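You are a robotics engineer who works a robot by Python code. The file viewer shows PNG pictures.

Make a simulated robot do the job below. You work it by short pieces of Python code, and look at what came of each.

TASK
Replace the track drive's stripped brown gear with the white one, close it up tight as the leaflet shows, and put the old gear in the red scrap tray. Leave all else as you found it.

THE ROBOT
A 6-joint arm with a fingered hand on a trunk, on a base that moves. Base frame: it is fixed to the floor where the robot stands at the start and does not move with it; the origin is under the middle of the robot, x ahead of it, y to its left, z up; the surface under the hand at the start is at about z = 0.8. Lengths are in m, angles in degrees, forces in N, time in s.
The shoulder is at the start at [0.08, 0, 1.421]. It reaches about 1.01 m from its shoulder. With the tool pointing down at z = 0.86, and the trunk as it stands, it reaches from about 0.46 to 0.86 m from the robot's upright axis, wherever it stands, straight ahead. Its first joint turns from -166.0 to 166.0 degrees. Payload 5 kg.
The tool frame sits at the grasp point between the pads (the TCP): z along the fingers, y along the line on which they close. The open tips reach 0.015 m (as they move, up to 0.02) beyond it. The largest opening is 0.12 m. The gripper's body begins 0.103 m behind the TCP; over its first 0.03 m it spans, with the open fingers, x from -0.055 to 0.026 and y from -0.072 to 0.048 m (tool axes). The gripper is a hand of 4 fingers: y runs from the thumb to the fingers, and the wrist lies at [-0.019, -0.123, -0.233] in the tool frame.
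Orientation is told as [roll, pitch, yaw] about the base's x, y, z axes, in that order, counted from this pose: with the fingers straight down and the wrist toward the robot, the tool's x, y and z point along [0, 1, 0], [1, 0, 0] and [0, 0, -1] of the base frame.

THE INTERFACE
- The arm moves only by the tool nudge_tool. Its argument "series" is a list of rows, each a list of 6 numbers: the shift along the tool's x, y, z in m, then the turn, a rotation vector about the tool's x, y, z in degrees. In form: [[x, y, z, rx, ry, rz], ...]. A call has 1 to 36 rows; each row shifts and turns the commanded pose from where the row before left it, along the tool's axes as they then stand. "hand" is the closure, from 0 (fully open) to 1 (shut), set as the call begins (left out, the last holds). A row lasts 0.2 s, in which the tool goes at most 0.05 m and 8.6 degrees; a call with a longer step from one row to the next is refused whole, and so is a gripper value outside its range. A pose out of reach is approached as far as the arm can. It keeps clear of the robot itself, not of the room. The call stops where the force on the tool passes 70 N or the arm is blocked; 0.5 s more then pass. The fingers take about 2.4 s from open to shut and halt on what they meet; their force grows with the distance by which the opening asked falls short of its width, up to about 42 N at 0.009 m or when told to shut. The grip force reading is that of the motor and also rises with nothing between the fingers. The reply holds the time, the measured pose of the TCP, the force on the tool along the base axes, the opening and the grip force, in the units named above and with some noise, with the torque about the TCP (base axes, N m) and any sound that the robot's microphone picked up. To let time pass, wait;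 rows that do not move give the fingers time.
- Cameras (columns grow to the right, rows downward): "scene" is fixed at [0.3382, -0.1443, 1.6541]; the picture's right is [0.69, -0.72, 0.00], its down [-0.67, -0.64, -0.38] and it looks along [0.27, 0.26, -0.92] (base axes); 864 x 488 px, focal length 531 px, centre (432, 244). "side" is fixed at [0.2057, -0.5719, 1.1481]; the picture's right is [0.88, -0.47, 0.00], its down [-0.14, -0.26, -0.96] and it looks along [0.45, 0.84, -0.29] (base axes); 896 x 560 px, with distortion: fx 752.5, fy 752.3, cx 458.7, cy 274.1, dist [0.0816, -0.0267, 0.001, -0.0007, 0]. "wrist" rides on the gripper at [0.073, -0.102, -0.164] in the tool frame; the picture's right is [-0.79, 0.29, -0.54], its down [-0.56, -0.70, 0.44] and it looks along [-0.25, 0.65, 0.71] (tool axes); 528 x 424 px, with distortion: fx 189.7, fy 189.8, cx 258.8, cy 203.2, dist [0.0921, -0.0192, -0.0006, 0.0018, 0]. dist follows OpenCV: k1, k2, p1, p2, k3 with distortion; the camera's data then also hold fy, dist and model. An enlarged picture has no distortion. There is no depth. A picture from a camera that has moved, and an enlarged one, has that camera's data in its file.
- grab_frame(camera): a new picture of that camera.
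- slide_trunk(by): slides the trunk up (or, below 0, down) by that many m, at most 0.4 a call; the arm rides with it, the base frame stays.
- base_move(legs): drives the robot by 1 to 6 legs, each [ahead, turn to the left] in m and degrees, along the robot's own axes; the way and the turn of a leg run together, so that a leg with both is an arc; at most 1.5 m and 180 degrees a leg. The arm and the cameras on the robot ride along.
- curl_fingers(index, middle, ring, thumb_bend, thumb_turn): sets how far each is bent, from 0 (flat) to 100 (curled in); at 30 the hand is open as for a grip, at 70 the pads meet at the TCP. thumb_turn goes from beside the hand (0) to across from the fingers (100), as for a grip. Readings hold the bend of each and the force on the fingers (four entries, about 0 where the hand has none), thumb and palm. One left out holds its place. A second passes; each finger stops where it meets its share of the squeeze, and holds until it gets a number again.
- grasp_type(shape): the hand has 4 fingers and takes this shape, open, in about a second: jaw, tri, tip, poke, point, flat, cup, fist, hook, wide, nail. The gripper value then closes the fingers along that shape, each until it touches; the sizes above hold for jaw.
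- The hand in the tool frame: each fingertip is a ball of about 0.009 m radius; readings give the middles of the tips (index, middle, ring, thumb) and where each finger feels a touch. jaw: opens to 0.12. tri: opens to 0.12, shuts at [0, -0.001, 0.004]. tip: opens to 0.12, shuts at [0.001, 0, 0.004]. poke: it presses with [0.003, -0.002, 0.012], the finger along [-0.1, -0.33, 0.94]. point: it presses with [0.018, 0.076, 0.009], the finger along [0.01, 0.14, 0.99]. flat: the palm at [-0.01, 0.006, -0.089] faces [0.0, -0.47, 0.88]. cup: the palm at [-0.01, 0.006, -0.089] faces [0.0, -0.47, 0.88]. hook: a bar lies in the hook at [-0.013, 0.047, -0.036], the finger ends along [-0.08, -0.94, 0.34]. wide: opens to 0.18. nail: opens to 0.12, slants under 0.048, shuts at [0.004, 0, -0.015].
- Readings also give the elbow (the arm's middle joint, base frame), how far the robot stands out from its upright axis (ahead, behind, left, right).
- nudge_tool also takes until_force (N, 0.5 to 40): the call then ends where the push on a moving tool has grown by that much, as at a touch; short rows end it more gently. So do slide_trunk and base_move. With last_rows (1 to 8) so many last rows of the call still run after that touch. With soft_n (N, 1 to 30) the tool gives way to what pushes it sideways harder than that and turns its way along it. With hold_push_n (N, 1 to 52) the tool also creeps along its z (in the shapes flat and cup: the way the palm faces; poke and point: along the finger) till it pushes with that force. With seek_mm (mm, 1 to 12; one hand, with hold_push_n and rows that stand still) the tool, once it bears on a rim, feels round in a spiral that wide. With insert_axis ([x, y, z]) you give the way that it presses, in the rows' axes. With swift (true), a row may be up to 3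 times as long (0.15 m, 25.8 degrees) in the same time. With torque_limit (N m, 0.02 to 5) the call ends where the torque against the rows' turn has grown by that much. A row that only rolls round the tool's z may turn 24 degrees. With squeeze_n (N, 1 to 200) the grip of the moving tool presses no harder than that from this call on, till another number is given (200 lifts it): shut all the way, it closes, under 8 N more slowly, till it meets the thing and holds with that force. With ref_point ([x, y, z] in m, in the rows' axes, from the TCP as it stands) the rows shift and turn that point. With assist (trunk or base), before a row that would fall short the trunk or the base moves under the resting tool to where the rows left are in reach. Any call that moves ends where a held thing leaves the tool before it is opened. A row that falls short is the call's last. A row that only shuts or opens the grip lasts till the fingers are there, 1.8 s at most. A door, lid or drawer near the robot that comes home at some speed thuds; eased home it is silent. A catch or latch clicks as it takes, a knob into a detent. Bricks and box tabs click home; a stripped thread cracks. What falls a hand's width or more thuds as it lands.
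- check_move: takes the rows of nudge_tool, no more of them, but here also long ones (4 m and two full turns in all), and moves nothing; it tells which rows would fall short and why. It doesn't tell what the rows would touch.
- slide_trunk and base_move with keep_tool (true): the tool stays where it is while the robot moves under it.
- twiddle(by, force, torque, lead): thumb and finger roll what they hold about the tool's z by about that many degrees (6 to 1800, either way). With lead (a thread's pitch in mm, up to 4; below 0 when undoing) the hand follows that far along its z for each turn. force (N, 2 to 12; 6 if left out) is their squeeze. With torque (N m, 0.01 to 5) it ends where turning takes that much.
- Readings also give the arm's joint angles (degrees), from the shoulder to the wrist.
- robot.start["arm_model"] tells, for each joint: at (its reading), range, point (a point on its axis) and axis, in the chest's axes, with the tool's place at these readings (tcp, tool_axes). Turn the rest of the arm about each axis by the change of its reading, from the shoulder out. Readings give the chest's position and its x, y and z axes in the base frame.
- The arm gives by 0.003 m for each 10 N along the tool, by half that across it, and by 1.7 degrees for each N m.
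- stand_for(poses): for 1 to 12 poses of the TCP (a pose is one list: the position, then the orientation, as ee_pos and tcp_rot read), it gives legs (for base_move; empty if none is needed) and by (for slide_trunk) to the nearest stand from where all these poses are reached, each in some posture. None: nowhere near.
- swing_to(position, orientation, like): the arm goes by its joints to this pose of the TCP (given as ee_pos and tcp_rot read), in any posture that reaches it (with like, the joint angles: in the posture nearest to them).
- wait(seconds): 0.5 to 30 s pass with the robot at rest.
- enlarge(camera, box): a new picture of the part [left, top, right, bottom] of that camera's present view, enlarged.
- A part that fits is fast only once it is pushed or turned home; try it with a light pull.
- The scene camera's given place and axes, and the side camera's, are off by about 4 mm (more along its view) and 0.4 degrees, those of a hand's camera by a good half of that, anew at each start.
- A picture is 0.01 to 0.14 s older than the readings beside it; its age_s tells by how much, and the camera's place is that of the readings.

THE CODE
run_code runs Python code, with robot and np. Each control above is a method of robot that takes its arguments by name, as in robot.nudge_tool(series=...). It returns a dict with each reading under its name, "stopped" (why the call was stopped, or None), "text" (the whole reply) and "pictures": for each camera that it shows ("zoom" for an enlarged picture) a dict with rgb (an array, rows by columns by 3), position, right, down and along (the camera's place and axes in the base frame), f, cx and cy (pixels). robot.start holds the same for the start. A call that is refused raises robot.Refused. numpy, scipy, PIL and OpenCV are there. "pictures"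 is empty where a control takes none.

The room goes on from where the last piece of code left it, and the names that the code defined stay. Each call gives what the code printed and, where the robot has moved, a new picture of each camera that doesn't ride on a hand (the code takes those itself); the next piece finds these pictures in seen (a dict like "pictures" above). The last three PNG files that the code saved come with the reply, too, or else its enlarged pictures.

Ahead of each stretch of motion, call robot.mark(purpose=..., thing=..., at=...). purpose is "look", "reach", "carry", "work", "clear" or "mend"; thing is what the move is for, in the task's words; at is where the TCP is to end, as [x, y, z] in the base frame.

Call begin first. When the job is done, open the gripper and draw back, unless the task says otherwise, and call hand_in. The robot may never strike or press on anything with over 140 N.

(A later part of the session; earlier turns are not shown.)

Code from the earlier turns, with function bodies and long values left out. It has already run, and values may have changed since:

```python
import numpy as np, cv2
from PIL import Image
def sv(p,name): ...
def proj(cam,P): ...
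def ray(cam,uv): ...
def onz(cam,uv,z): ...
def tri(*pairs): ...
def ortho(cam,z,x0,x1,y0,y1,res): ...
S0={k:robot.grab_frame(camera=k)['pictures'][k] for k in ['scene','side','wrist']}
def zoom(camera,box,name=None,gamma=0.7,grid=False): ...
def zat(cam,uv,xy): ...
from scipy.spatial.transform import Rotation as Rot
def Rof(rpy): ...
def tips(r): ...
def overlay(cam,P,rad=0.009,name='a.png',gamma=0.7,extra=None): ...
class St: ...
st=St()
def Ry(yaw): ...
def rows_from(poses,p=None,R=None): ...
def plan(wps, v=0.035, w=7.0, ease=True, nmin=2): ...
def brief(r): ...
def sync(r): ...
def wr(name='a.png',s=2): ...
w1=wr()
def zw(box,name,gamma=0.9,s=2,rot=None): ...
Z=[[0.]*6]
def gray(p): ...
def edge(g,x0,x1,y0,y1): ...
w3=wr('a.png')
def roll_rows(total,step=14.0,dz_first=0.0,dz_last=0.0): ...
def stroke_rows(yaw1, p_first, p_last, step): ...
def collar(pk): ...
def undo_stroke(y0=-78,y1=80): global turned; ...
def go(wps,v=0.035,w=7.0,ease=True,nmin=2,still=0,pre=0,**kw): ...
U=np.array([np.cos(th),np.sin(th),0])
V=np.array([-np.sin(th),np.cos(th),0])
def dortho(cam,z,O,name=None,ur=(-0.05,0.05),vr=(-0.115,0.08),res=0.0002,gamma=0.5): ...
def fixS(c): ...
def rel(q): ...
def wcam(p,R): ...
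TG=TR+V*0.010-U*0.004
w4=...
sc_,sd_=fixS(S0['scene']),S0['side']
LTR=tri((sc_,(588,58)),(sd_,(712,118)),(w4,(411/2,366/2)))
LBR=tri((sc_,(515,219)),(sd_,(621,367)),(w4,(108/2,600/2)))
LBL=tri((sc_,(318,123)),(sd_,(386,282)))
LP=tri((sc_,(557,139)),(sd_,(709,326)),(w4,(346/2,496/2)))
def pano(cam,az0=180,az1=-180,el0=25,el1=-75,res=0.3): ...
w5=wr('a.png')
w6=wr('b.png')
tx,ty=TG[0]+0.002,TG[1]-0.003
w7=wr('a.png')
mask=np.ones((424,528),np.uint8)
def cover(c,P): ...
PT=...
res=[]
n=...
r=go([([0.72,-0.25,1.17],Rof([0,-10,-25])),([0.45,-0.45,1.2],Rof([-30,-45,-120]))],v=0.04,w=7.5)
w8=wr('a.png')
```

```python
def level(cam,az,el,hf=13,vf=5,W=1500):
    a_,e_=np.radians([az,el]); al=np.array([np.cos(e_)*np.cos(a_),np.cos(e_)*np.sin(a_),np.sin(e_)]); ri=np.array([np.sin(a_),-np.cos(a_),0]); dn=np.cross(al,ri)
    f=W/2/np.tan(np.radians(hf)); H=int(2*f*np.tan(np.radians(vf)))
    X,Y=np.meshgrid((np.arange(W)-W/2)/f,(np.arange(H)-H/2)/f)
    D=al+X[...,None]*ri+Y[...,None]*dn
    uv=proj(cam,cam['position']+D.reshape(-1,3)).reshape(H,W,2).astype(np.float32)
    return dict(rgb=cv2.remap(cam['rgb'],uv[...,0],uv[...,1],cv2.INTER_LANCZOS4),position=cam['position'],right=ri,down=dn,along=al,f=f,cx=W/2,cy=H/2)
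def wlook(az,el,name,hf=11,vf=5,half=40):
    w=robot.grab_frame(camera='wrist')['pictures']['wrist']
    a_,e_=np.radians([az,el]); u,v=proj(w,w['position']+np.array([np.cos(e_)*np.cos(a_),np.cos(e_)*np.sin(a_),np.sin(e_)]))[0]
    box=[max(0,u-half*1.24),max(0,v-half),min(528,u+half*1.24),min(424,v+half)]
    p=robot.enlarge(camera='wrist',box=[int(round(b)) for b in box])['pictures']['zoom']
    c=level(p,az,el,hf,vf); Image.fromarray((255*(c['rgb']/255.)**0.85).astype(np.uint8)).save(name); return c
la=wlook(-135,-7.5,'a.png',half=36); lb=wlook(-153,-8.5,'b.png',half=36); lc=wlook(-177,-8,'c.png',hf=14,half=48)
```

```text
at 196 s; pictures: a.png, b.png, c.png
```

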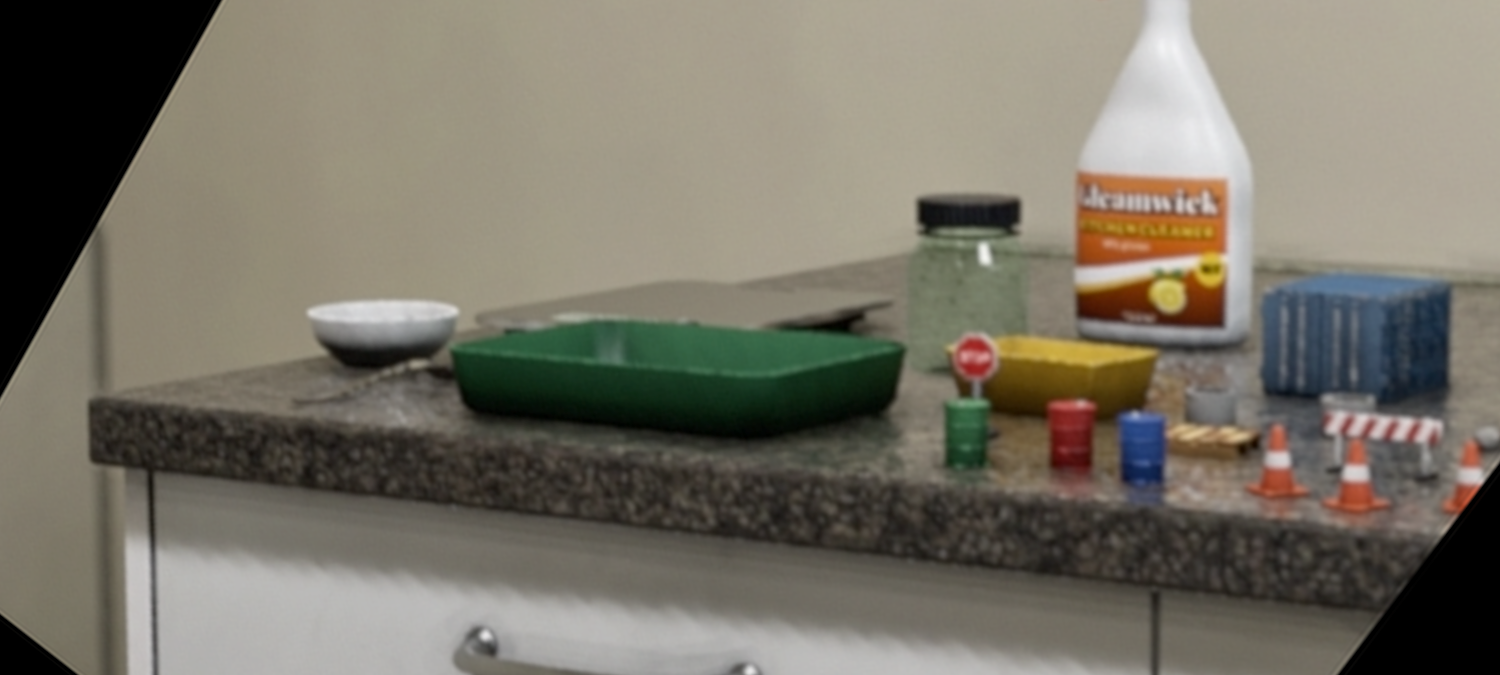

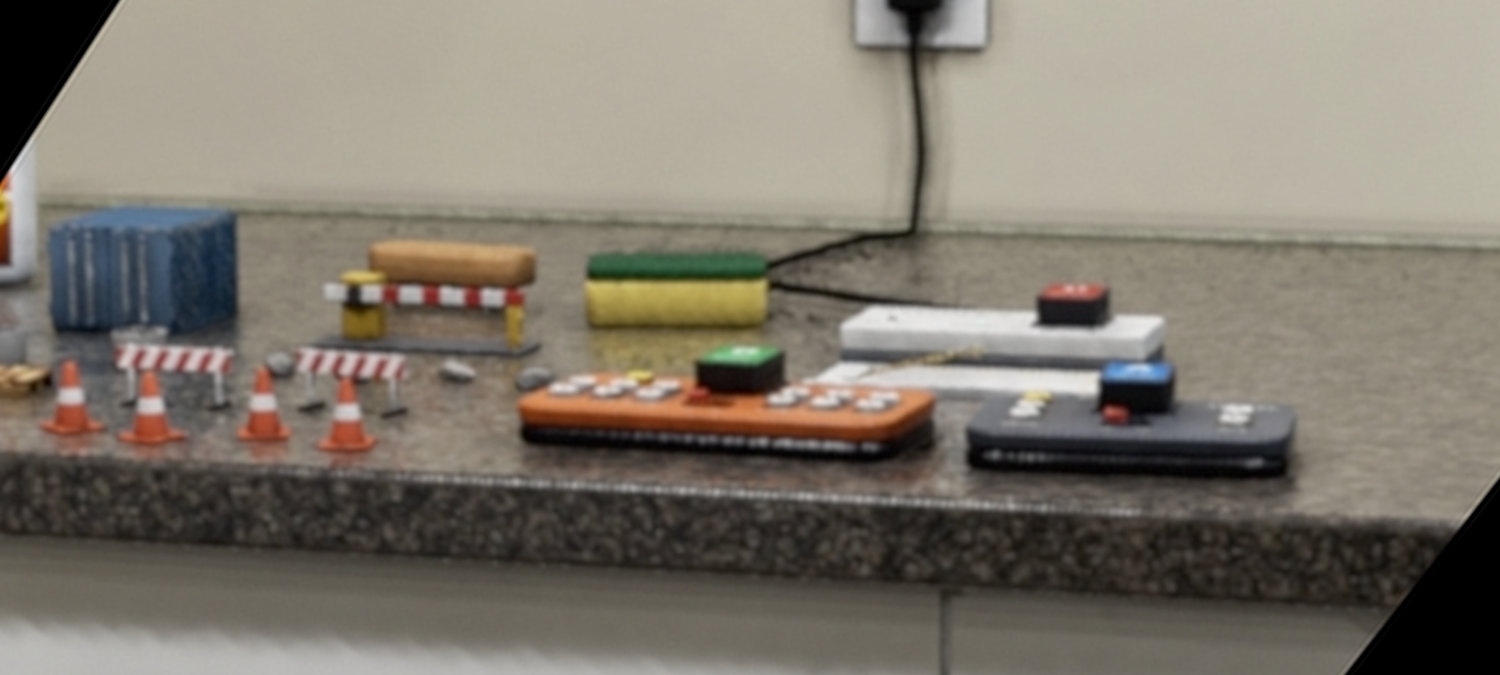

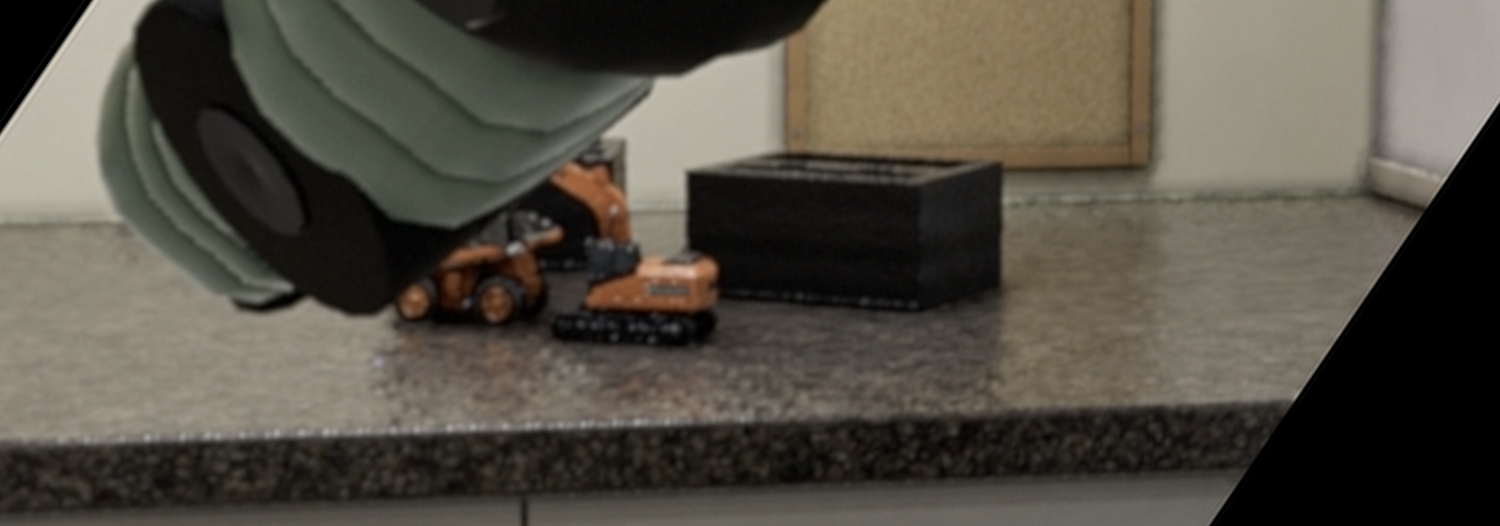

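```python
ld=wlook(-191,-8,'a.png',hf=12,vf=7,half=42); le=wlook(-122,-17,'b.png',hf=14,vf=10,half=50)
zs3=zoom('scene',[408,250,556,340],'c.png',gamma=0.5); zd3=zoom('side',[455,345,615,465])
```

```text
at 196 s; pictures: a.png, b.png, c.png
```

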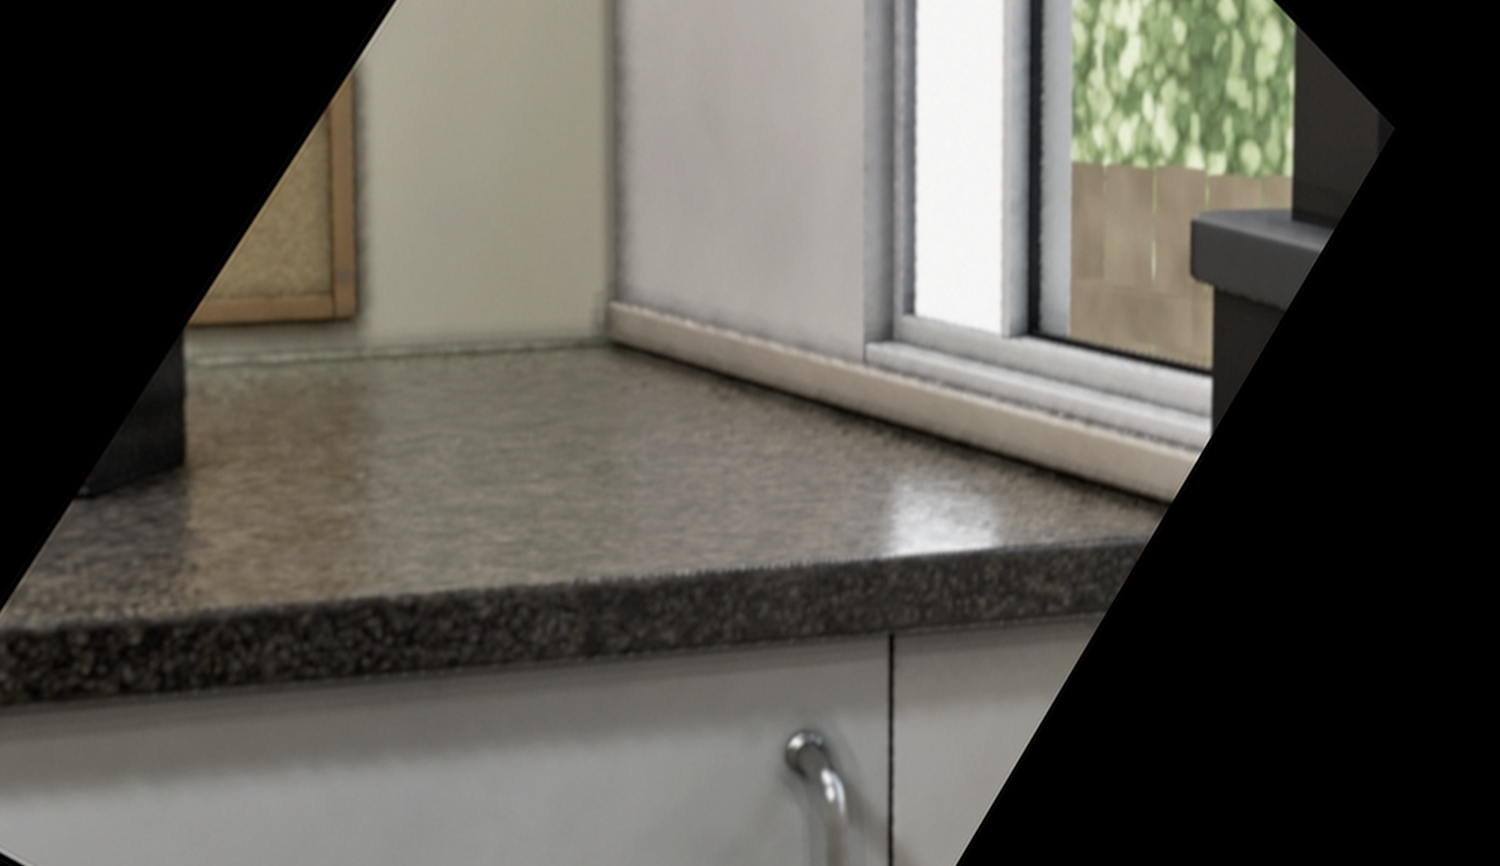

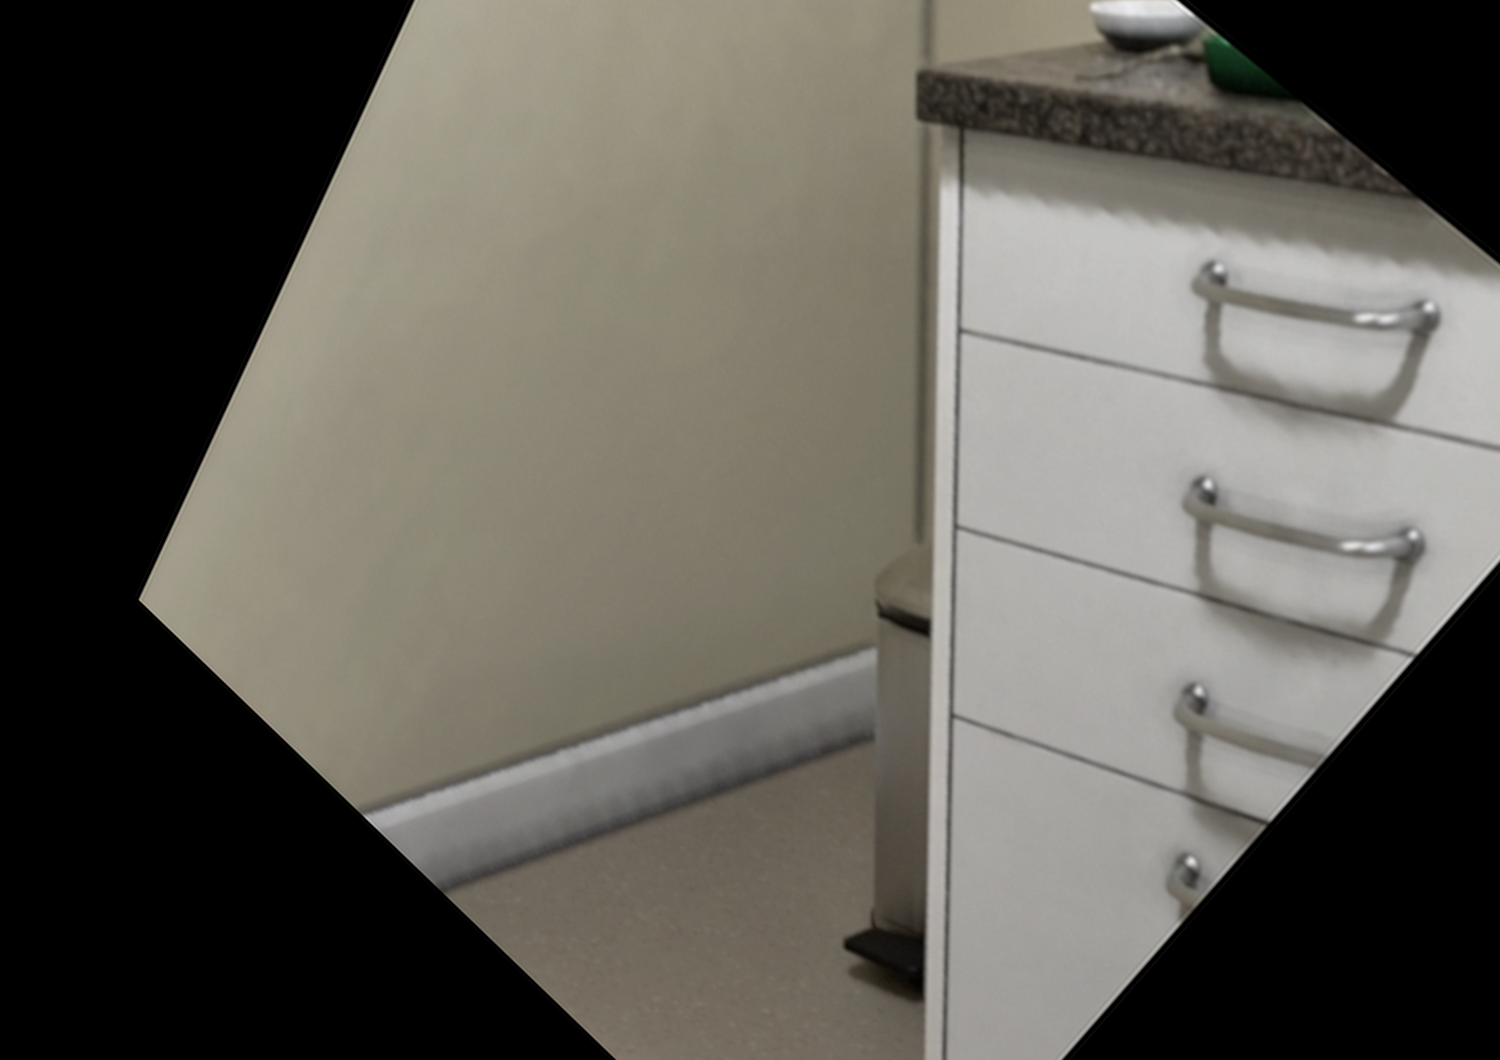

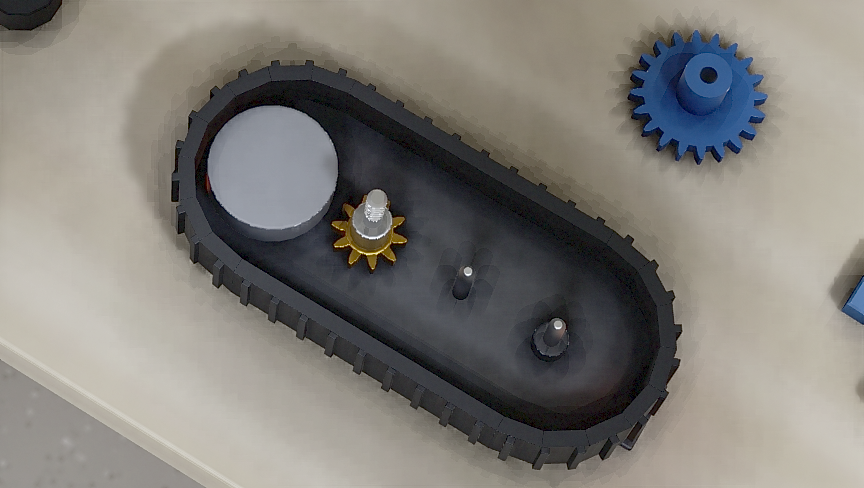

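```python
ims=[]
for w in (w5,w7):
    ims.append(np.array(Image.fromarray((255*(w['rgb'][110:180,0:70]/255.)**0.7).astype(np.uint8)).resize((700,700),Image.BICUBIC)))
Image.fromarray(np.hstack(ims)).save('a.png')
print(onz(w5,(4,141),0.805),onz(w5,(4,141),0.82))
Image.fromarray(np.hstack([ortho(w,0.8,0.75,1.12,-0.05,0.6,0.0013) for w in (w5,w6)])).save('b.png')
```

```text
[0.98105953 0.30777178 0.805     ] [0.9745648  0.29552057 0.82      ]
at 196 s; pictures: a.png, b.png
```

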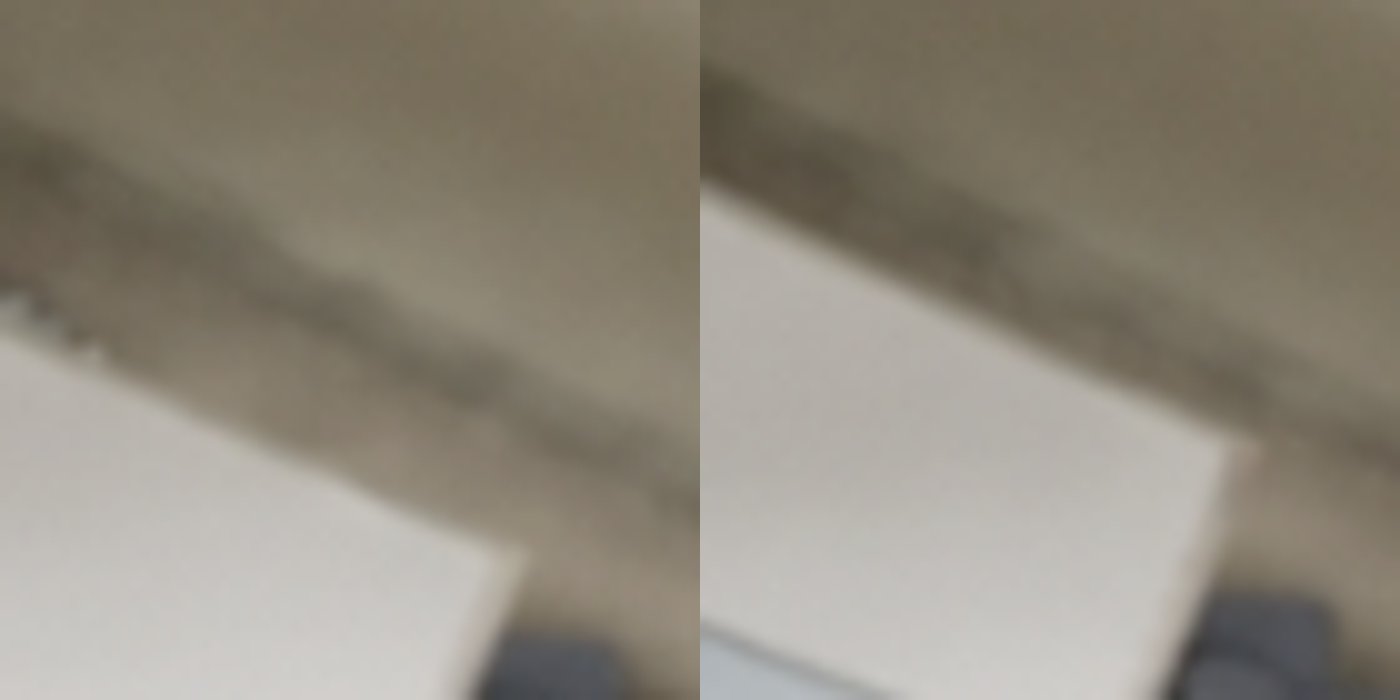

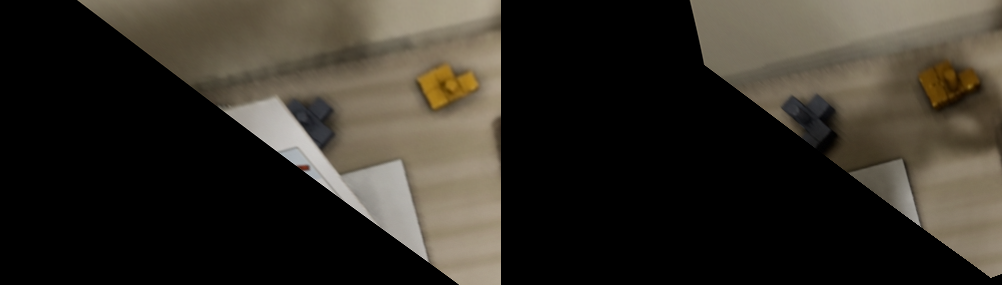

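```python
def uvz(q): return np.array([q@U,q@V,q[2]]).round(4)
def vline(pairs):
    A=[];b=[]
    for c,uv in pairs:
        o,d=ray(c,uv); n=np.array([-d[1],d[0]]); n/=np.linalg.norm(n); A.append(n); b.append(n@o[:2])
    q=np.linalg.lstsq(np.array(A),np.array(b),rcond=None)[0]; return np.array([*q,0]),np.array(A)@q-np.array(b)
q,e=vline([(S0['side'],(528,50)),(w4,(345/2,100/2)),(w3,(930/2,42/2))]); print('room corner',uvz(q),e)
zb=zoom('scene',[560,60,740,180],'a.png',gamma=0.6)
zb2=zoom('side',[610,255,730,370],'b.png',gamma=0.6)
print('leaflet',uvz(LTR[0]),uvz(LBR[0]),uvz(LBL[0]),uvz(np.array([0.7645,0.4698,1.0642])),uvz(LP[0]))
print('gear far edge',uvz(np.array([0.981,0.308,0.805])))
Image.fromarray(np.hstack([cv2.resize((255*(S0['scene']['rgb'][370:488,200:440]/255.)**0.5).astype(np.uint8),(720,354)),cv2.resize((255*(w1['rgb'][306:424,170:330]/255.)**0.6).astype(np.uint8),(480,354))])).save('c.png')
```

```text
room corner [1.076  0.3823 0.    ] [-0.00163165  0.00033282  0.00131108]
leaflet [ 0.8654 -0.1193  1.0645] [ 0.7179 -0.1262  0.8033] [0.6946 0.2906 0.8056] [0.8455 0.3006 1.0642] [ 0.9085 -0.1152  0.8009]
gear far edge [1.0236 0.0973 0.805 ]
at 196 s; pictures: a.png, b.png, c.png
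```

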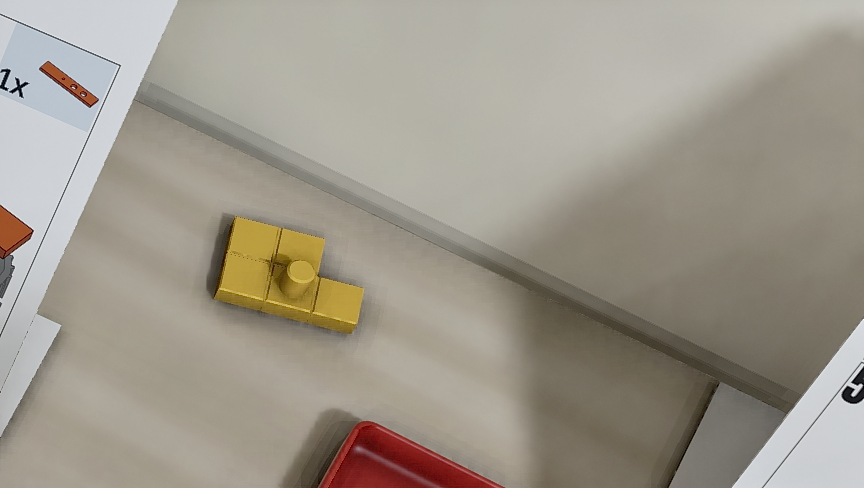

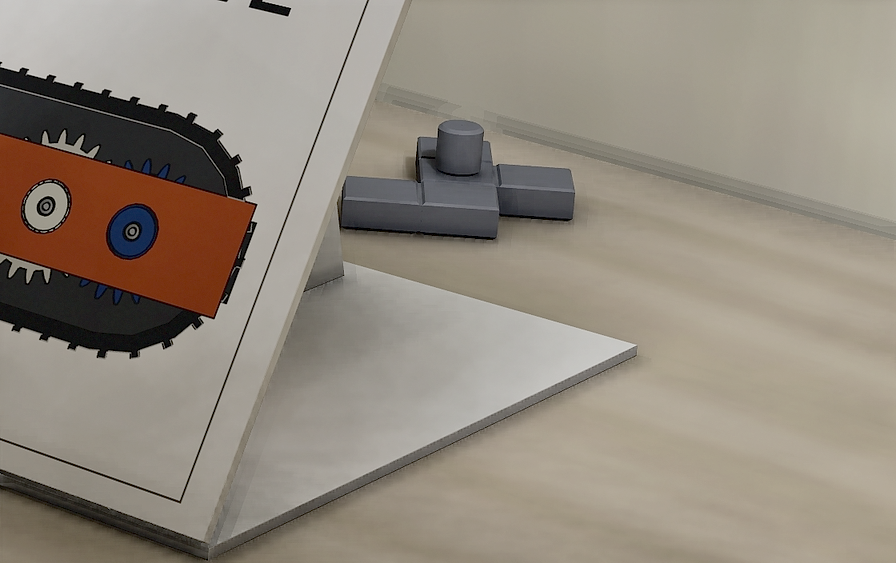

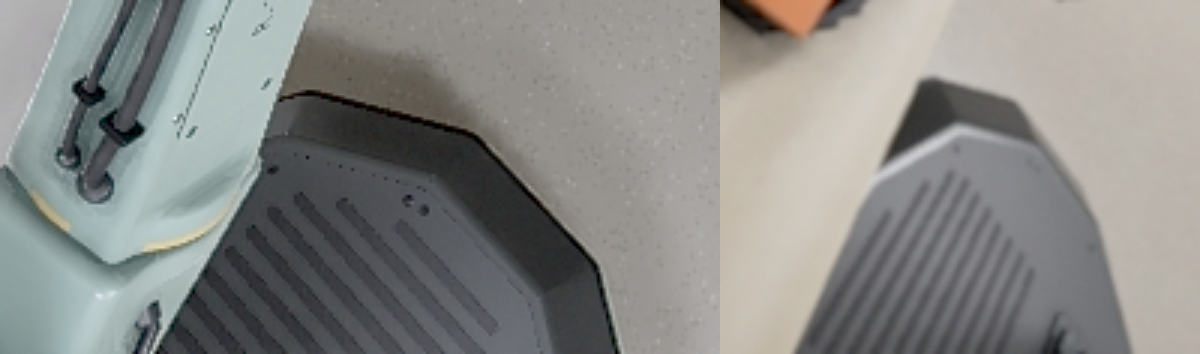

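```python
print('table back edge',uvz(onz(fixS(zb),(400,226),0.8)),uvz(onz(fixS(zb),(150,107),0.8)))
print('strut foot',uvz(onz(zb2,(344,276),0.803)),uvz(onz(zb2,(305,290),0.803)))
for z in (0.15,0.25,0.35):
    print(z,[onz(sc_,(200+a/3,370+b/3),z)[:2].round(3).tolist() for a,b in [(305,92),(475,133),(600,265),(290,135),(432,175),(540,290)]])
    print('  w',[onz(w1,(170+(a-720)/3,306+b/3),z)[:2].round(3).tolist() for a,b in [(925,78),(1015,100),(958,125),(1035,143),(872,185),(1095,215)]])
AM=robot.start['arm_model']; JI=[0,1,3,4,5,6]
q0=np.array(AM['at'])[JI]; PT0=np.array(AM['point'])[JI]; AXS=np.array(AM['axis'])[JI]; AXS/=np.linalg.norm(AXS,axis=1)[:,None]; RG=np.array(AM['range'])[JI]
TCP0=np.array(AM['tcp']); RT0=np.array(AM['tool_axes']).T
def fk(q,base=(0,0,0),h=1.4205):
    R=Rot.from_euler('z',base[2],degrees=True).as_matrix(); t=np.array([base[0],base[1],h]); out=[]
    for i in range(6):
        Ri=Rot.from_rotvec(AXS[i]*np.radians(q[i]-q0[i])).as_matrix()
        t=t+R@(PT0[i]-Ri@PT0[i]); R=R@Ri; out.append((R,t))
    return out
def tool(q,base,h):
    R,t=fk(q,base,h)[-1]; return R@TCP0+t,R@RT0
from scipy.optimize import least_squares
def ik(p,Rt,base,h,qi):
    def f(q):
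        a,B_=tool(q,base,h); return np.r_[(a-p)*10,Rot.from_matrix(B_@Rt.T).as_rotvec()*2]
    s=least_squares(f,np.clip(qi,RG[:,0]+0.1,RG[:,1]-0.1),bounds=(RG[:,0],RG[:,1]),x_scale=50); return s.x,np.linalg.norm(s.fun)
def spheres(q,base,h):
    F=fk(q,base,h); S=[]
    def add(i,P,r,nm):
        R,t=F[i]; S.append((R@P+t,r,nm))
    sh,el,f5,wp=PT0[1],PT0[2],PT0[3],PT0[4]
    for s in np.linspace(0,0.9,6): add(1,sh+(el-sh)*s,0.07,'upper')
    for s in (-0.025,0.025): add(1,el+AXS[2]*s,0.062,'elbow')
    for s in np.linspace(-0.07,0.0,3): add(2,f5+AXS[3]*s,0.052,'fore0')
    Lf=np.linalg.norm(wp-f5)
    for s in np.linspace(0.02,Lf-0.03,9): add(3,f5+AXS[3]*s,0.047,'fore')
    for s in (-0.025,0,0.025): add(3,wp+AXS[4]*s,0.046,'wrist')
    for s in (0.04,0.08,0.11): add(4,wp+AXS[5]*s,0.044,'flange')
    p,R=tool(q,base,h)
    for P,r,nm in [((-0.015,-0.03,-0.12),0.042,'palm'),((-0.035,0.0,-0.105),0.027,'palm'),((0.005,0.0,-0.105),0.027,'palm'),((-0.037,0.035,-0.085),0.018,'kn'),((0.012,0.04,-0.085),0.018,'kn'),((-0.037,0.035,-0.04),0.014,'kn'),((0.012,0.055,-0.035),0.014,'kn'),((-0.012,0.055,-0.035),0.014,'kn'),((0,-0.05,-0.07),0.02,'thumb'),((0.073,-0.102,-0.164),0.028,'cam'),((0.04,-0.1,-0.18),0.025,'cam')]:
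        S.append((p+R@np.array(P),r,nm))
    return S
def draw(cam,S,name):
    im=cam['rgb'].copy()
    for P,r,nm in S:
        zz=(P-cam['position'])@cam['along']
        if zz<0.05: continue
        u,v=proj(cam,P)[0]
        if abs(u)<3000 and abs(v)<3000: cv2.circle(im,(int(u),int(v)),int(r*cam['f']/zz),(255,0,0),1,cv2.LINE_AA)
    Image.fromarray(im).save(name)
qs=np.array(robot.start['joint angles'])[JI]
print(tool(np.array(st.last['joint angles'])[JI],(0,0,0),1.419)[0],st.last['ee_pos'])
draw(S0['side'],spheres(qs,(0,0,0),1.4205),'a.png'); draw(S0['scene'],spheres(qs,(0,0,0),1.4205),'b.png')
draw(seen['scene'],spheres(np.array(st.last['joint angles'])[JI],(0,0,0),1.419),'c.png')
```

```text
table back edge [ 1.0436 -0.227   0.8   ] [ 1.0436 -0.0957  0.8   ]
strut foot [ 0.8929 -0.0366  0.803 ] [ 0.8755 -0.0365  0.803 ]
0.15 [[0.205, 0.221], [0.288, 0.083], [0.289, -0.076], [0.171, 0.202], [0.237, 0.084], [0.239, -0.053]]
  w [[0.206, -0.209], [0.063, -0.297], [0.124, -0.207], [0.0, -0.282], [0.185, -0.078], [-0.141, -0.291]]
0.25 [[0.214, 0.196], [0.292, 0.068], [0.293, -0.081], [0.183, 0.179], [0.244, 0.069], [0.245, -0.059]]
  w [[0.248, -0.175], [0.12, -0.254], [0.174, -0.173], [0.064, -0.241], [0.229, -0.059], [-0.063, -0.249]]
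0.35 [[0.223, 0.172], [0.295, 0.053], [0.296, -0.085], [0.194, 0.156], [0.251, 0.054], [0.252, -0.065]]
  w [[0.289, -0.142], [0.176, -0.211], [0.224, -0.14], [0.127, -0.2], [0.272, -0.039], [0.015, -0.206]]
[ 0.44778865 -0.45039578  1.20087657] [0.448, -0.45, 1.2008]
at 196 s; pictures: a.png, b.png, c.png
```

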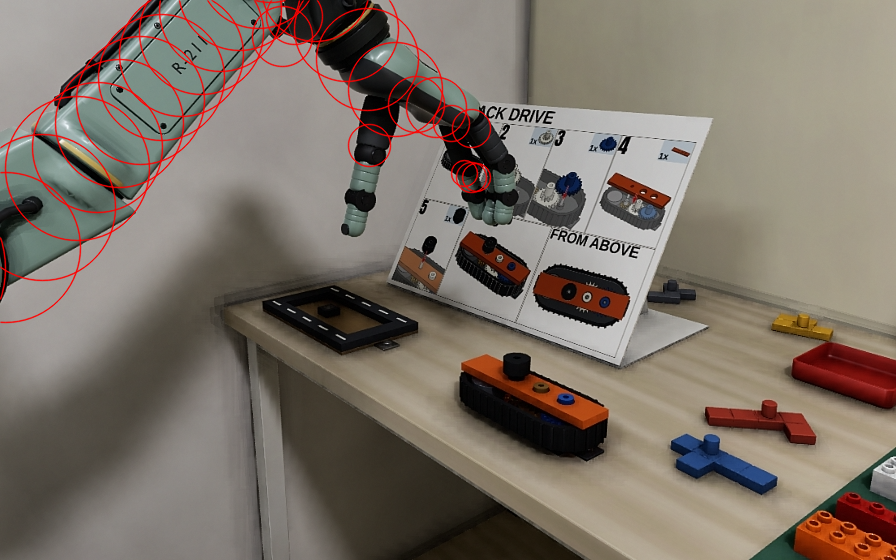

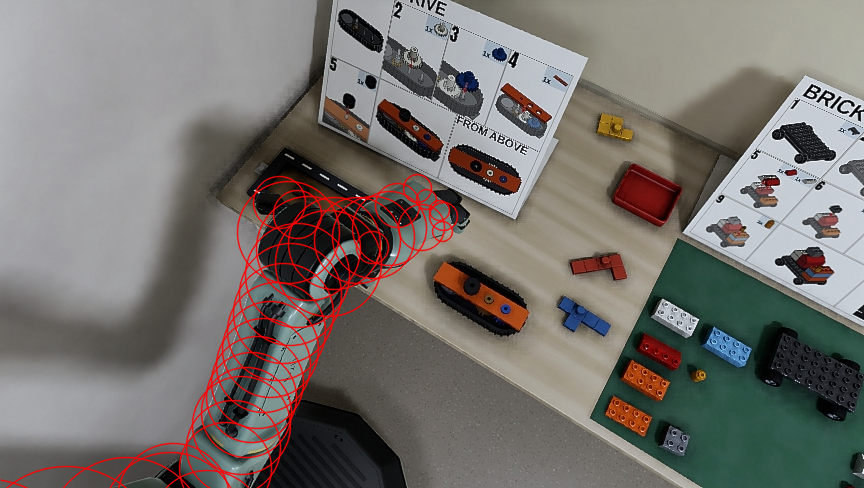

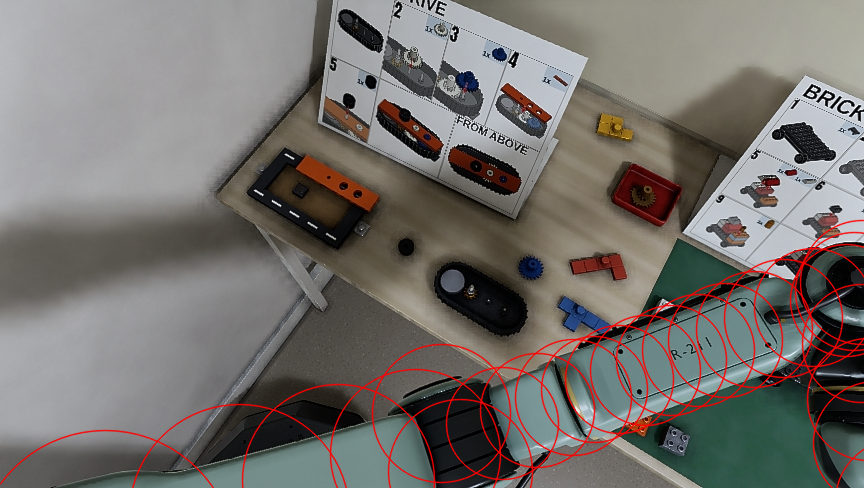

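```python
LA=LBR[0].copy(); LE1=np.array([0.7645,0.4698,1.0642])-LTR[0]; LE2=LTR[0]-LBR[0]
def dquad(P,A,E1,E2):
    d=P-A; a=np.clip(d@E1/(E1@E1),0,1); b=np.clip(d@E2/(E2@E2),0,1); return np.linalg.norm(d-a*E1-b*E2)
SA=U*0.895+V*(-0.0365)+np.array([0,0,0.80]); SE1=LE1/np.linalg.norm(LE1)*0.25; SE2=U*(0.835-0.895)+np.array([0,0,0.21])
def clear(S):
    out={}
    for P,r,nm in S:
        for k,d in (('wall',1.072-P@U),('left',0.38-P@V),('leaf',dquad(P,LA,LE1,LE2)),('strut',dquad(P,SA,SE1,SE2))):
            key=k+':'+nm; out[key]=min(out.get(key,9),d-r)
    return sorted(out.items(),key=lambda t:t[1])
def Rgrip(yaw,tilt,pit=0):
    # tilt>0 leans the wrist toward the tool's +x side (about the closing axis)
    return Ry(yaw)@Rot.from_euler('yx',[-tilt,pit],degrees=True).as_matrix()
GW=U*1.000+V*0.10; print(GW)
print(Rgrip(102,10)@np.array([-0.019,-0.123,-0.233])@np.array([U,V,[0,0,1]]).T)
res=[]
for d in (0.24,0.28,0.32,0.36):
  for h in (1.36,1.42,1.48,1.54):
    for yaw in (55,70,85,100):
      for tilt in (0,6,12):
        R=Rgrip(yaw,tilt); q,e=ik(np.array([GW[0],GW[1],0.833]),R,(d,0,0),h,np.array([-15,50,30,50,-60,-60.]))
        if e>1e-3: continue
        c=clear(spheres(q,(d,0,0),h)); res.append((c[0][1],d,h,yaw,tilt,q.round(0).tolist(),[(k,round(v,3)) for k,v in c[:3]]))
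res.sort(key=lambda t:-t[0])
for t in res[:30]: print(t[1:])
```

```text
[0.95735643 0.30572645 0.        ]
[-0.02174868 -0.123       0.23275952]
(0.32, 1.54, 100, 12, [-18.0, 41.0, 21.0, 45.0, -54.0, -111.0], [('leaf:fore', np.float64(0.003)), ('strut:cam', np.float64(0.019)), ('wall:kn', np.float64(0.029))])
(0.36, 1.54, 100, 6, [-19.0, 34.0, 34.0, 41.0, -63.0, -100.0], [('leaf:fore', np.float64(0.002)), ('wall:palm', np.float64(0.021)), ('wall:kn', np.float64(0.024))])
(0.32, 1.54, 85, 6, [-19.0, 37.0, 29.0, 41.0, -52.0, -90.0], [('leaf:fore', np.float64(-0.004)), ('strut:cam', np.float64(0.017)), ('wall:kn', np.float64(0.017))])
(0.36, 1.54, 85, 0, [-19.0, 32.0, 38.0, 39.0, -60.0, -83.0], [('leaf:fore', np.float64(-0.004)), ('wall:kn', np.float64(0.008)), ('wall:palm', np.float64(0.012))])
(0.28, 1.54, 70, 6, [-19.0, 45.0, 12.0, 44.0, -37.0, -84.0], [('leaf:fore', np.float64(-0.007)), ('strut:cam', np.float64(0.004)), ('wall:kn', np.float64(0.012))])
(0.32, 1.54, 70, 0, [-19.0, 34.0, 34.0, 38.0, -50.0, -71.0], [('leaf:fore', np.float64(-0.011)), ('wall:kn', np.float64(0.004)), ('wall:palm', np.float64(0.015))])
(0.24, 1.48, 85, 12, [-17.0, 50.0, 14.0, 43.0, -47.0, -97.0], [('leaf:fore', np.float64(-0.013)), ('strut:cam', np.float64(-0.0)), ('wall:kn', np.float64(0.021))])
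(0.28, 1.48, 100, 12, [-17.0, 43.0, 28.0, 41.0, -62.0, -104.0], [('leaf:fore', np.float64(-0.013)), ('strut:cam', np.float64(0.019)), ('wall:kn', np.float64(0.029))])
(0.32, 1.48, 100, 6, [-18.0, 38.0, 39.0, 39.0, -70.0, -96.0], [('leaf:fore', np.float64(-0.014)), ('wall:palm', np.float64(0.021)), ('wall:kn', np.float64(0.024))])
(0.36, 1.54, 100, 12, [-19.0, 28.0, 45.0, 40.0, -62.0, -101.0], [('leaf:fore', np.float64(-0.016)), ('strut:cam', np.float64(0.019)), ('wall:kn', np.float64(0.029))])
(0.36, 1.48, 100, 0, [-19.0, 34.0, 45.0, 38.0, -76.0, -90.0], [('leaf:fore', np.float64(-0.016)), ('wall:palm', np.float64(0.01)), ('wall:wrist', np.float64(0.01))])
(0.28, 1.54, 55, 0, [-20.0, 39.0, 25.0, 35.0, -38.0, -58.0], [('leaf:fore', np.float64(-0.017)), ('wall:kn', np.float64(0.003)), ('strut:cam', np.float64(0.013))])
(0.28, 1.48, 85, 6, [-18.0, 40.0, 34.0, 37.0, -59.0, -85.0], [('leaf:fore', np.float64(-0.018)), ('strut:cam', np.float64(0.017)), ('wall:kn', np.float64(0.017))])
(0.36, 1.54, 85, 6, [-20.0, 27.0, 48.0, 37.0, -58.0, -82.0], [('leaf:fore', np.float64(-0.019)), ('strut:cam', np.float64(0.017)), ('wall:kn', np.float64(0.017))])
(0.24, 1.48, 70, 6, [-18.0, 45.0, 25.0, 35.0, -47.0, -73.0], [('leaf:fore', np.float64(-0.019)), ('strut:cam', np.float64(0.004)), ('wall:kn', np.float64(0.012))])
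(0.24, 1.42, 100, 12, [-16.0, 49.0, 26.0, 40.0, -66.0, -102.0], [('leaf:fore', np.float64(-0.021)), ('strut:cam', np.float64(0.019)), ('wall:kn', np.float64(0.029))])
(0.32, 1.48, 85, 0, [-18.0, 36.0, 43.0, 37.0, -67.0, -79.0], [('leaf:fore', np.float64(-0.021)), ('wall:kn', np.float64(0.008)), ('wall:palm', np.float64(0.012))])
(0.36, 1.54, 70, 0, [-20.0, 25.0, 51.0, 34.0, -55.0, -64.0], [('leaf:fore', np.float64(-0.021)), ('wall:kn', np.float64(0.004)), ('wall:palm', np.float64(0.015))])
(0.28, 1.48, 70, 0, [-18.0, 38.0, 39.0, 35.0, -57.0, -66.0], [('leaf:fore', np.float64(-0.022)), ('wall:kn', np.float64(0.004)), ('wall:palm', np.float64(0.015))])
(0.32, 1.54, 85, 12, [-20.0, 30.0, 41.0, 38.0, -51.0, -88.0], [('leaf:fore', np.float64(-0.022)), ('strut:cam', np.float64(-0.0)), ('wall:kn', np.float64(0.021))])
(0.32, 1.54, 70, 6, [-21.0, 29.0, 44.0, 33.0, -48.0, -68.0], [('leaf:fore', np.float64(-0.023)), ('strut:cam', np.float64(0.004)), ('wall:kn', np.float64(0.012))])
(0.28, 1.42, 100, 6, [-17.0, 44.0, 38.0, 38.0, -75.0, -93.0], [('leaf:fore', np.float64(-0.025)), ('wall:palm', np.float64(0.021)), ('wall:kn', np.float64(0.024))])
(0.24, 1.48, 55, 0, [-18.0, 42.0, 31.0, 30.0, -46.0, -53.0], [('leaf:fore', np.float64(-0.025)), ('wall:kn', np.float64(0.003)), ('strut:cam', np.float64(0.013))])
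(0.32, 1.54, 55, 0, [-21.0, 28.0, 46.0, 28.0, -45.0, -49.0], [('leaf:fore', np.float64(-0.026)), ('wall:kn', np.float64(0.003)), ('strut:cam', np.float64(0.013))])
(0.28, 1.54, 55, 6, [-22.0, 34.0, 36.0, 25.0, -37.0, -51.0], [('leaf:fore', np.float64(-0.026)), ('strut:cam', np.float64(0.0)), ('leaf:wrist', np.float64(0.001))])
(0.24, 1.42, 85, 6, [-16.0, 46.0, 33.0, 36.0, -64.0, -82.0], [('leaf:fore', np.float64(-0.027)), ('strut:cam', np.float64(0.017)), ('wall:kn', np.float64(0.017))])
(0.28, 1.54, 70, 12, [-21.0, 35.0, 34.0, 33.0, -39.0, -74.0], [('leaf:fore', np.float64(-0.027)), ('strut:cam', np.float64(-0.011)), ('leaf:wrist', np.float64(0.003))])
(0.36, 1.48, 100, 6, [-19.0, 29.0, 55.0, 37.0, -75.0, -90.0], [('leaf:fore', np.float64(-0.028)), ('wall:palm', np.float64(0.021)), ('wall:kn', np.float64(0.024))])
(0.24, 1.36, 100, 6, [-16.0, 52.0, 32.0, 37.0, -77.0, -93.0], [('leaf:fore', np.float64(-0.029)), ('wall:palm', np.float64(0.021)), ('wall:kn', np.float64(0.024))])
(0.36, 1.54, 70, 6, [-22.0, 21.0, 57.0, 30.0, -52.0, -63.0], [('leaf:fore', np.float64(-0.029)), ('strut:cam', np.float64(0.004)), ('wall:kn', np.float64(0.012))])
at 196 s; pictures: none, as the robot has not moved
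```

```python
from scipy.optimize import minimize
def ev(d,h,yaw,tilt,pit,G=GW,z=0.833,qi=np.array([-18,38,30,42,-58,-100.])):
    R=Rgrip(yaw,tilt,pit); q,e=ik(np.array([G[0],G[1],z]),R,(d,0,0),h,qi); return q,e,clear(spheres(q,(d,0,0),h))
print((Rgrip(102,0,-10)@np.array([-0.019,-0.123,-0.233])@np.array([U,V,[0,0,1]]).T).round(3))
res=[]
for pit in (0,-6,-12):
  for yaw in (95,105,115):
    for tilt in (3,6,9,12):
      for d in (0.32,0.34,0.36,0.38,0.40):
        q,e,c=ev(d,1.555,yaw,tilt,pit)
        if e<1e-3 and q[2]>24: res.append((c[0][1],pit,d,yaw,tilt,q.round(0).tolist(),[(k,round(float(v),3)) for k,v in c[:4]]))
res.sort(key=lambda t:-t[0])
for pit in (0,-6,-12):
    for t in [t for t in res if t[1]==pit][:5]: print(t[1:])
```

```text
[ 0.019 -0.162  0.208]
(0, 0.36, 105, 9, [-19.0, 37.0, 26.0, 43.0, -60.0, -111.0], [('leaf:fore', 0.013), ('wall:palm', 0.027), ('wall:flange', 0.028), ('wall:kn', 0.03)])
(0, 0.38, 105, 6, [-20.0, 34.0, 31.0, 41.0, -64.0, -106.0], [('leaf:fore', 0.013), ('wall:wrist', 0.02), ('wall:flange', 0.021), ('wall:palm', 0.021)])
(0, 0.4, 115, 9, [-20.0, 31.0, 37.0, 41.0, -69.0, -113.0], [('leaf:fore', 0.01), ('wall:wrist', 0.012), ('wall:flange', 0.018), ('wall:palm', 0.027)])
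(0, 0.38, 115, 12, [-19.0, 34.0, 32.0, 43.0, -66.0, -118.0], [('leaf:fore', 0.01), ('wall:wrist', 0.022), ('wall:flange', 0.026), ('wall:palm', 0.033)])
(0, 0.4, 105, 3, [-20.0, 32.0, 35.0, 40.0, -67.0, -102.0], [('wall:wrist', 0.009), ('wall:flange', 0.013), ('leaf:fore', 0.013), ('wall:palm', 0.016)])
(-6, 0.4, 105, 3, [-18.0, 35.0, 28.0, 48.0, -66.0, -110.0], [('wall:wrist', 0.004), ('wall:flange', 0.012), ('leaf:fore', 0.012), ('wall:palm', 0.015)])
(-6, 0.4, 115, 9, [-18.0, 35.0, 27.0, 48.0, -68.0, -121.0], [('wall:wrist', 0.003), ('wall:flange', 0.013), ('leaf:fore', 0.014), ('wall:palm', 0.024)])
(-6, 0.4, 115, 12, [-17.0, 31.0, 34.0, 48.0, -69.0, -121.0], [('leaf:fore', 0.0), ('wall:wrist', 0.016), ('wall:flange', 0.023), ('wall:palm', 0.03)])
(-6, 0.4, 105, 6, [-18.0, 30.0, 36.0, 47.0, -67.0, -109.0], [('leaf:fore', -0.001), ('wall:wrist', 0.018), ('wall:flange', 0.02), ('wall:palm', 0.021)])
(-6, 0.36, 105, 12, [-17.0, 36.0, 25.0, 52.0, -60.0, -119.0], [('leaf:fore', -0.002), ('strut:cam', 0.024), ('wall:kn', 0.032), ('wall:palm', 0.032)])
(-12, 0.4, 105, 6, [-15.0, 34.0, 26.0, 55.0, -66.0, -118.0], [('leaf:fore', -0.0), ('wall:wrist', 0.013), ('wall:flange', 0.019), ('wall:palm', 0.02)])
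(-12, 0.4, 105, 9, [-15.0, 30.0, 34.0, 55.0, -66.0, -117.0], [('leaf:fore', -0.015), ('wall:palm', 0.026), ('wall:wrist', 0.026), ('wall:flange', 0.027)])
(-12, 0.38, 105, 12, [-15.0, 33.0, 29.0, 57.0, -63.0, -122.0], [('leaf:fore', -0.017), ('strut:cam', 0.021), ('wall:palm', 0.031), ('wall:kn', 0.031)])
(-12, 0.4, 95, 3, [-15.0, 28.0, 37.0, 55.0, -64.0, -105.0], [('leaf:fore', -0.02), ('wall:palm', 0.018), ('wall:kn', 0.02), ('strut:cam', 0.026)])
(-12, 0.38, 95, 6, [-15.0, 30.0, 33.0, 56.0, -61.0, -109.0], [('leaf:fore', -0.021), ('strut:cam', 0.018), ('wall:kn', 0.023), ('wall:palm', 0.024)])
at 196 s; pictures: none, as the robot has not moved
```

```python
res=[]
for pit in (4,8,12):
  for yaw in (95,105,115):
    for tilt in (3,6,9,12):
      for d in (0.30,0.32,0.34,0.36,0.38):
        q,e,c=ev(d,1.555,yaw,tilt,pit)
        if e<1e-3 and q[2]>24: res.append((c[0][1],pit,d,yaw,tilt,q.round(0).tolist(),[(k,round(float(v),3)) for k,v in c[:4]]))
res.sort(key=lambda t:-t[0])
for pit in (4,8,12):
    for t in [t for t in res if t[1]==pit][:5]: print(t[1:])
# forearm section as seen from the side camera at the start
p=zoom('side',[150,0,690,130],'a.png')
```

```text
(4, 0.38, 115, 9, [-21.0, 36.0, 30.0, 37.0, -65.0, -113.0], [('wall:wrist', 0.016), ('wall:flange', 0.021), ('leaf:fore', 0.022), ('wall:palm', 0.029)])
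(4, 0.38, 105, 6, [-21.0, 33.0, 35.0, 36.0, -64.0, -101.0], [('leaf:fore', 0.015), ('wall:flange', 0.021), ('wall:palm', 0.022), ('wall:wrist', 0.023)])
(4, 0.36, 95, 3, [-21.0, 38.0, 26.0, 37.0, -58.0, -94.0], [('wall:palm', 0.015), ('wall:kn', 0.017), ('leaf:fore', 0.022), ('wall:flange', 0.022)])
(4, 0.36, 105, 9, [-21.0, 36.0, 30.0, 38.0, -60.0, -105.0], [('leaf:fore', 0.015), ('wall:palm', 0.027), ('wall:flange', 0.029), ('wall:kn', 0.03)])
(4, 0.38, 105, 3, [-21.0, 38.0, 26.0, 37.0, -63.0, -102.0], [('wall:wrist', 0.01), ('wall:flange', 0.014), ('wall:palm', 0.016), ('wall:kn', 0.024)])
(8, 0.38, 115, 9, [-23.0, 34.0, 35.0, 33.0, -66.0, -109.0], [('leaf:fore', 0.021), ('wall:wrist', 0.022), ('wall:flange', 0.023), ('wall:palm', 0.031)])
(8, 0.36, 115, 12, [-22.0, 37.0, 30.0, 34.0, -62.0, -113.0], [('leaf:fore', 0.02), ('wall:flange', 0.031), ('wall:wrist', 0.033), ('wall:palm', 0.036)])
(8, 0.38, 105, 6, [-23.0, 33.0, 37.0, 31.0, -64.0, -97.0], [('leaf:fore', 0.018), ('wall:flange', 0.022), ('wall:palm', 0.022), ('wall:wrist', 0.026)])
(8, 0.36, 105, 9, [-22.0, 35.0, 33.0, 32.0, -60.0, -101.0], [('leaf:fore', 0.017), ('wall:palm', 0.028), ('wall:flange', 0.03), ('wall:kn', 0.03)])
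(8, 0.34, 105, 12, [-22.0, 38.0, 27.0, 34.0, -56.0, -105.0], [('leaf:fore', 0.016), ('strut:cam', 0.03), ('wall:kn', 0.032), ('wall:palm', 0.033)])
(12, 0.36, 115, 9, [-24.0, 40.0, 25.0, 29.0, -61.0, -109.0], [('wall:flange', 0.026), ('wall:wrist', 0.026), ('wall:palm', 0.032), ('leaf:fore', 0.034)])
(12, 0.36, 105, 6, [-24.0, 40.0, 25.0, 28.0, -59.0, -97.0], [('wall:palm', 0.022), ('wall:flange', 0.022), ('wall:wrist', 0.027), ('wall:kn', 0.028)])
(12, 0.38, 115, 9, [-25.0, 33.0, 38.0, 28.0, -66.0, -105.0], [('leaf:fore', 0.021), ('wall:wrist', 0.026), ('wall:flange', 0.026), ('wall:palm', 0.032)])
(12, 0.38, 105, 6, [-25.0, 33.0, 38.0, 27.0, -64.0, -93.0], [('leaf:fore', 0.021), ('wall:palm', 0.022), ('wall:flange', 0.022), ('wall:wrist', 0.026)])
(12, 0.36, 105, 9, [-24.0, 35.0, 34.0, 27.0, -60.0, -97.0], [('leaf:fore', 0.02), ('wall:palm', 0.028), ('wall:kn', 0.03), ('wall:flange', 0.03)])
at 196 s; pictures: a.png
```

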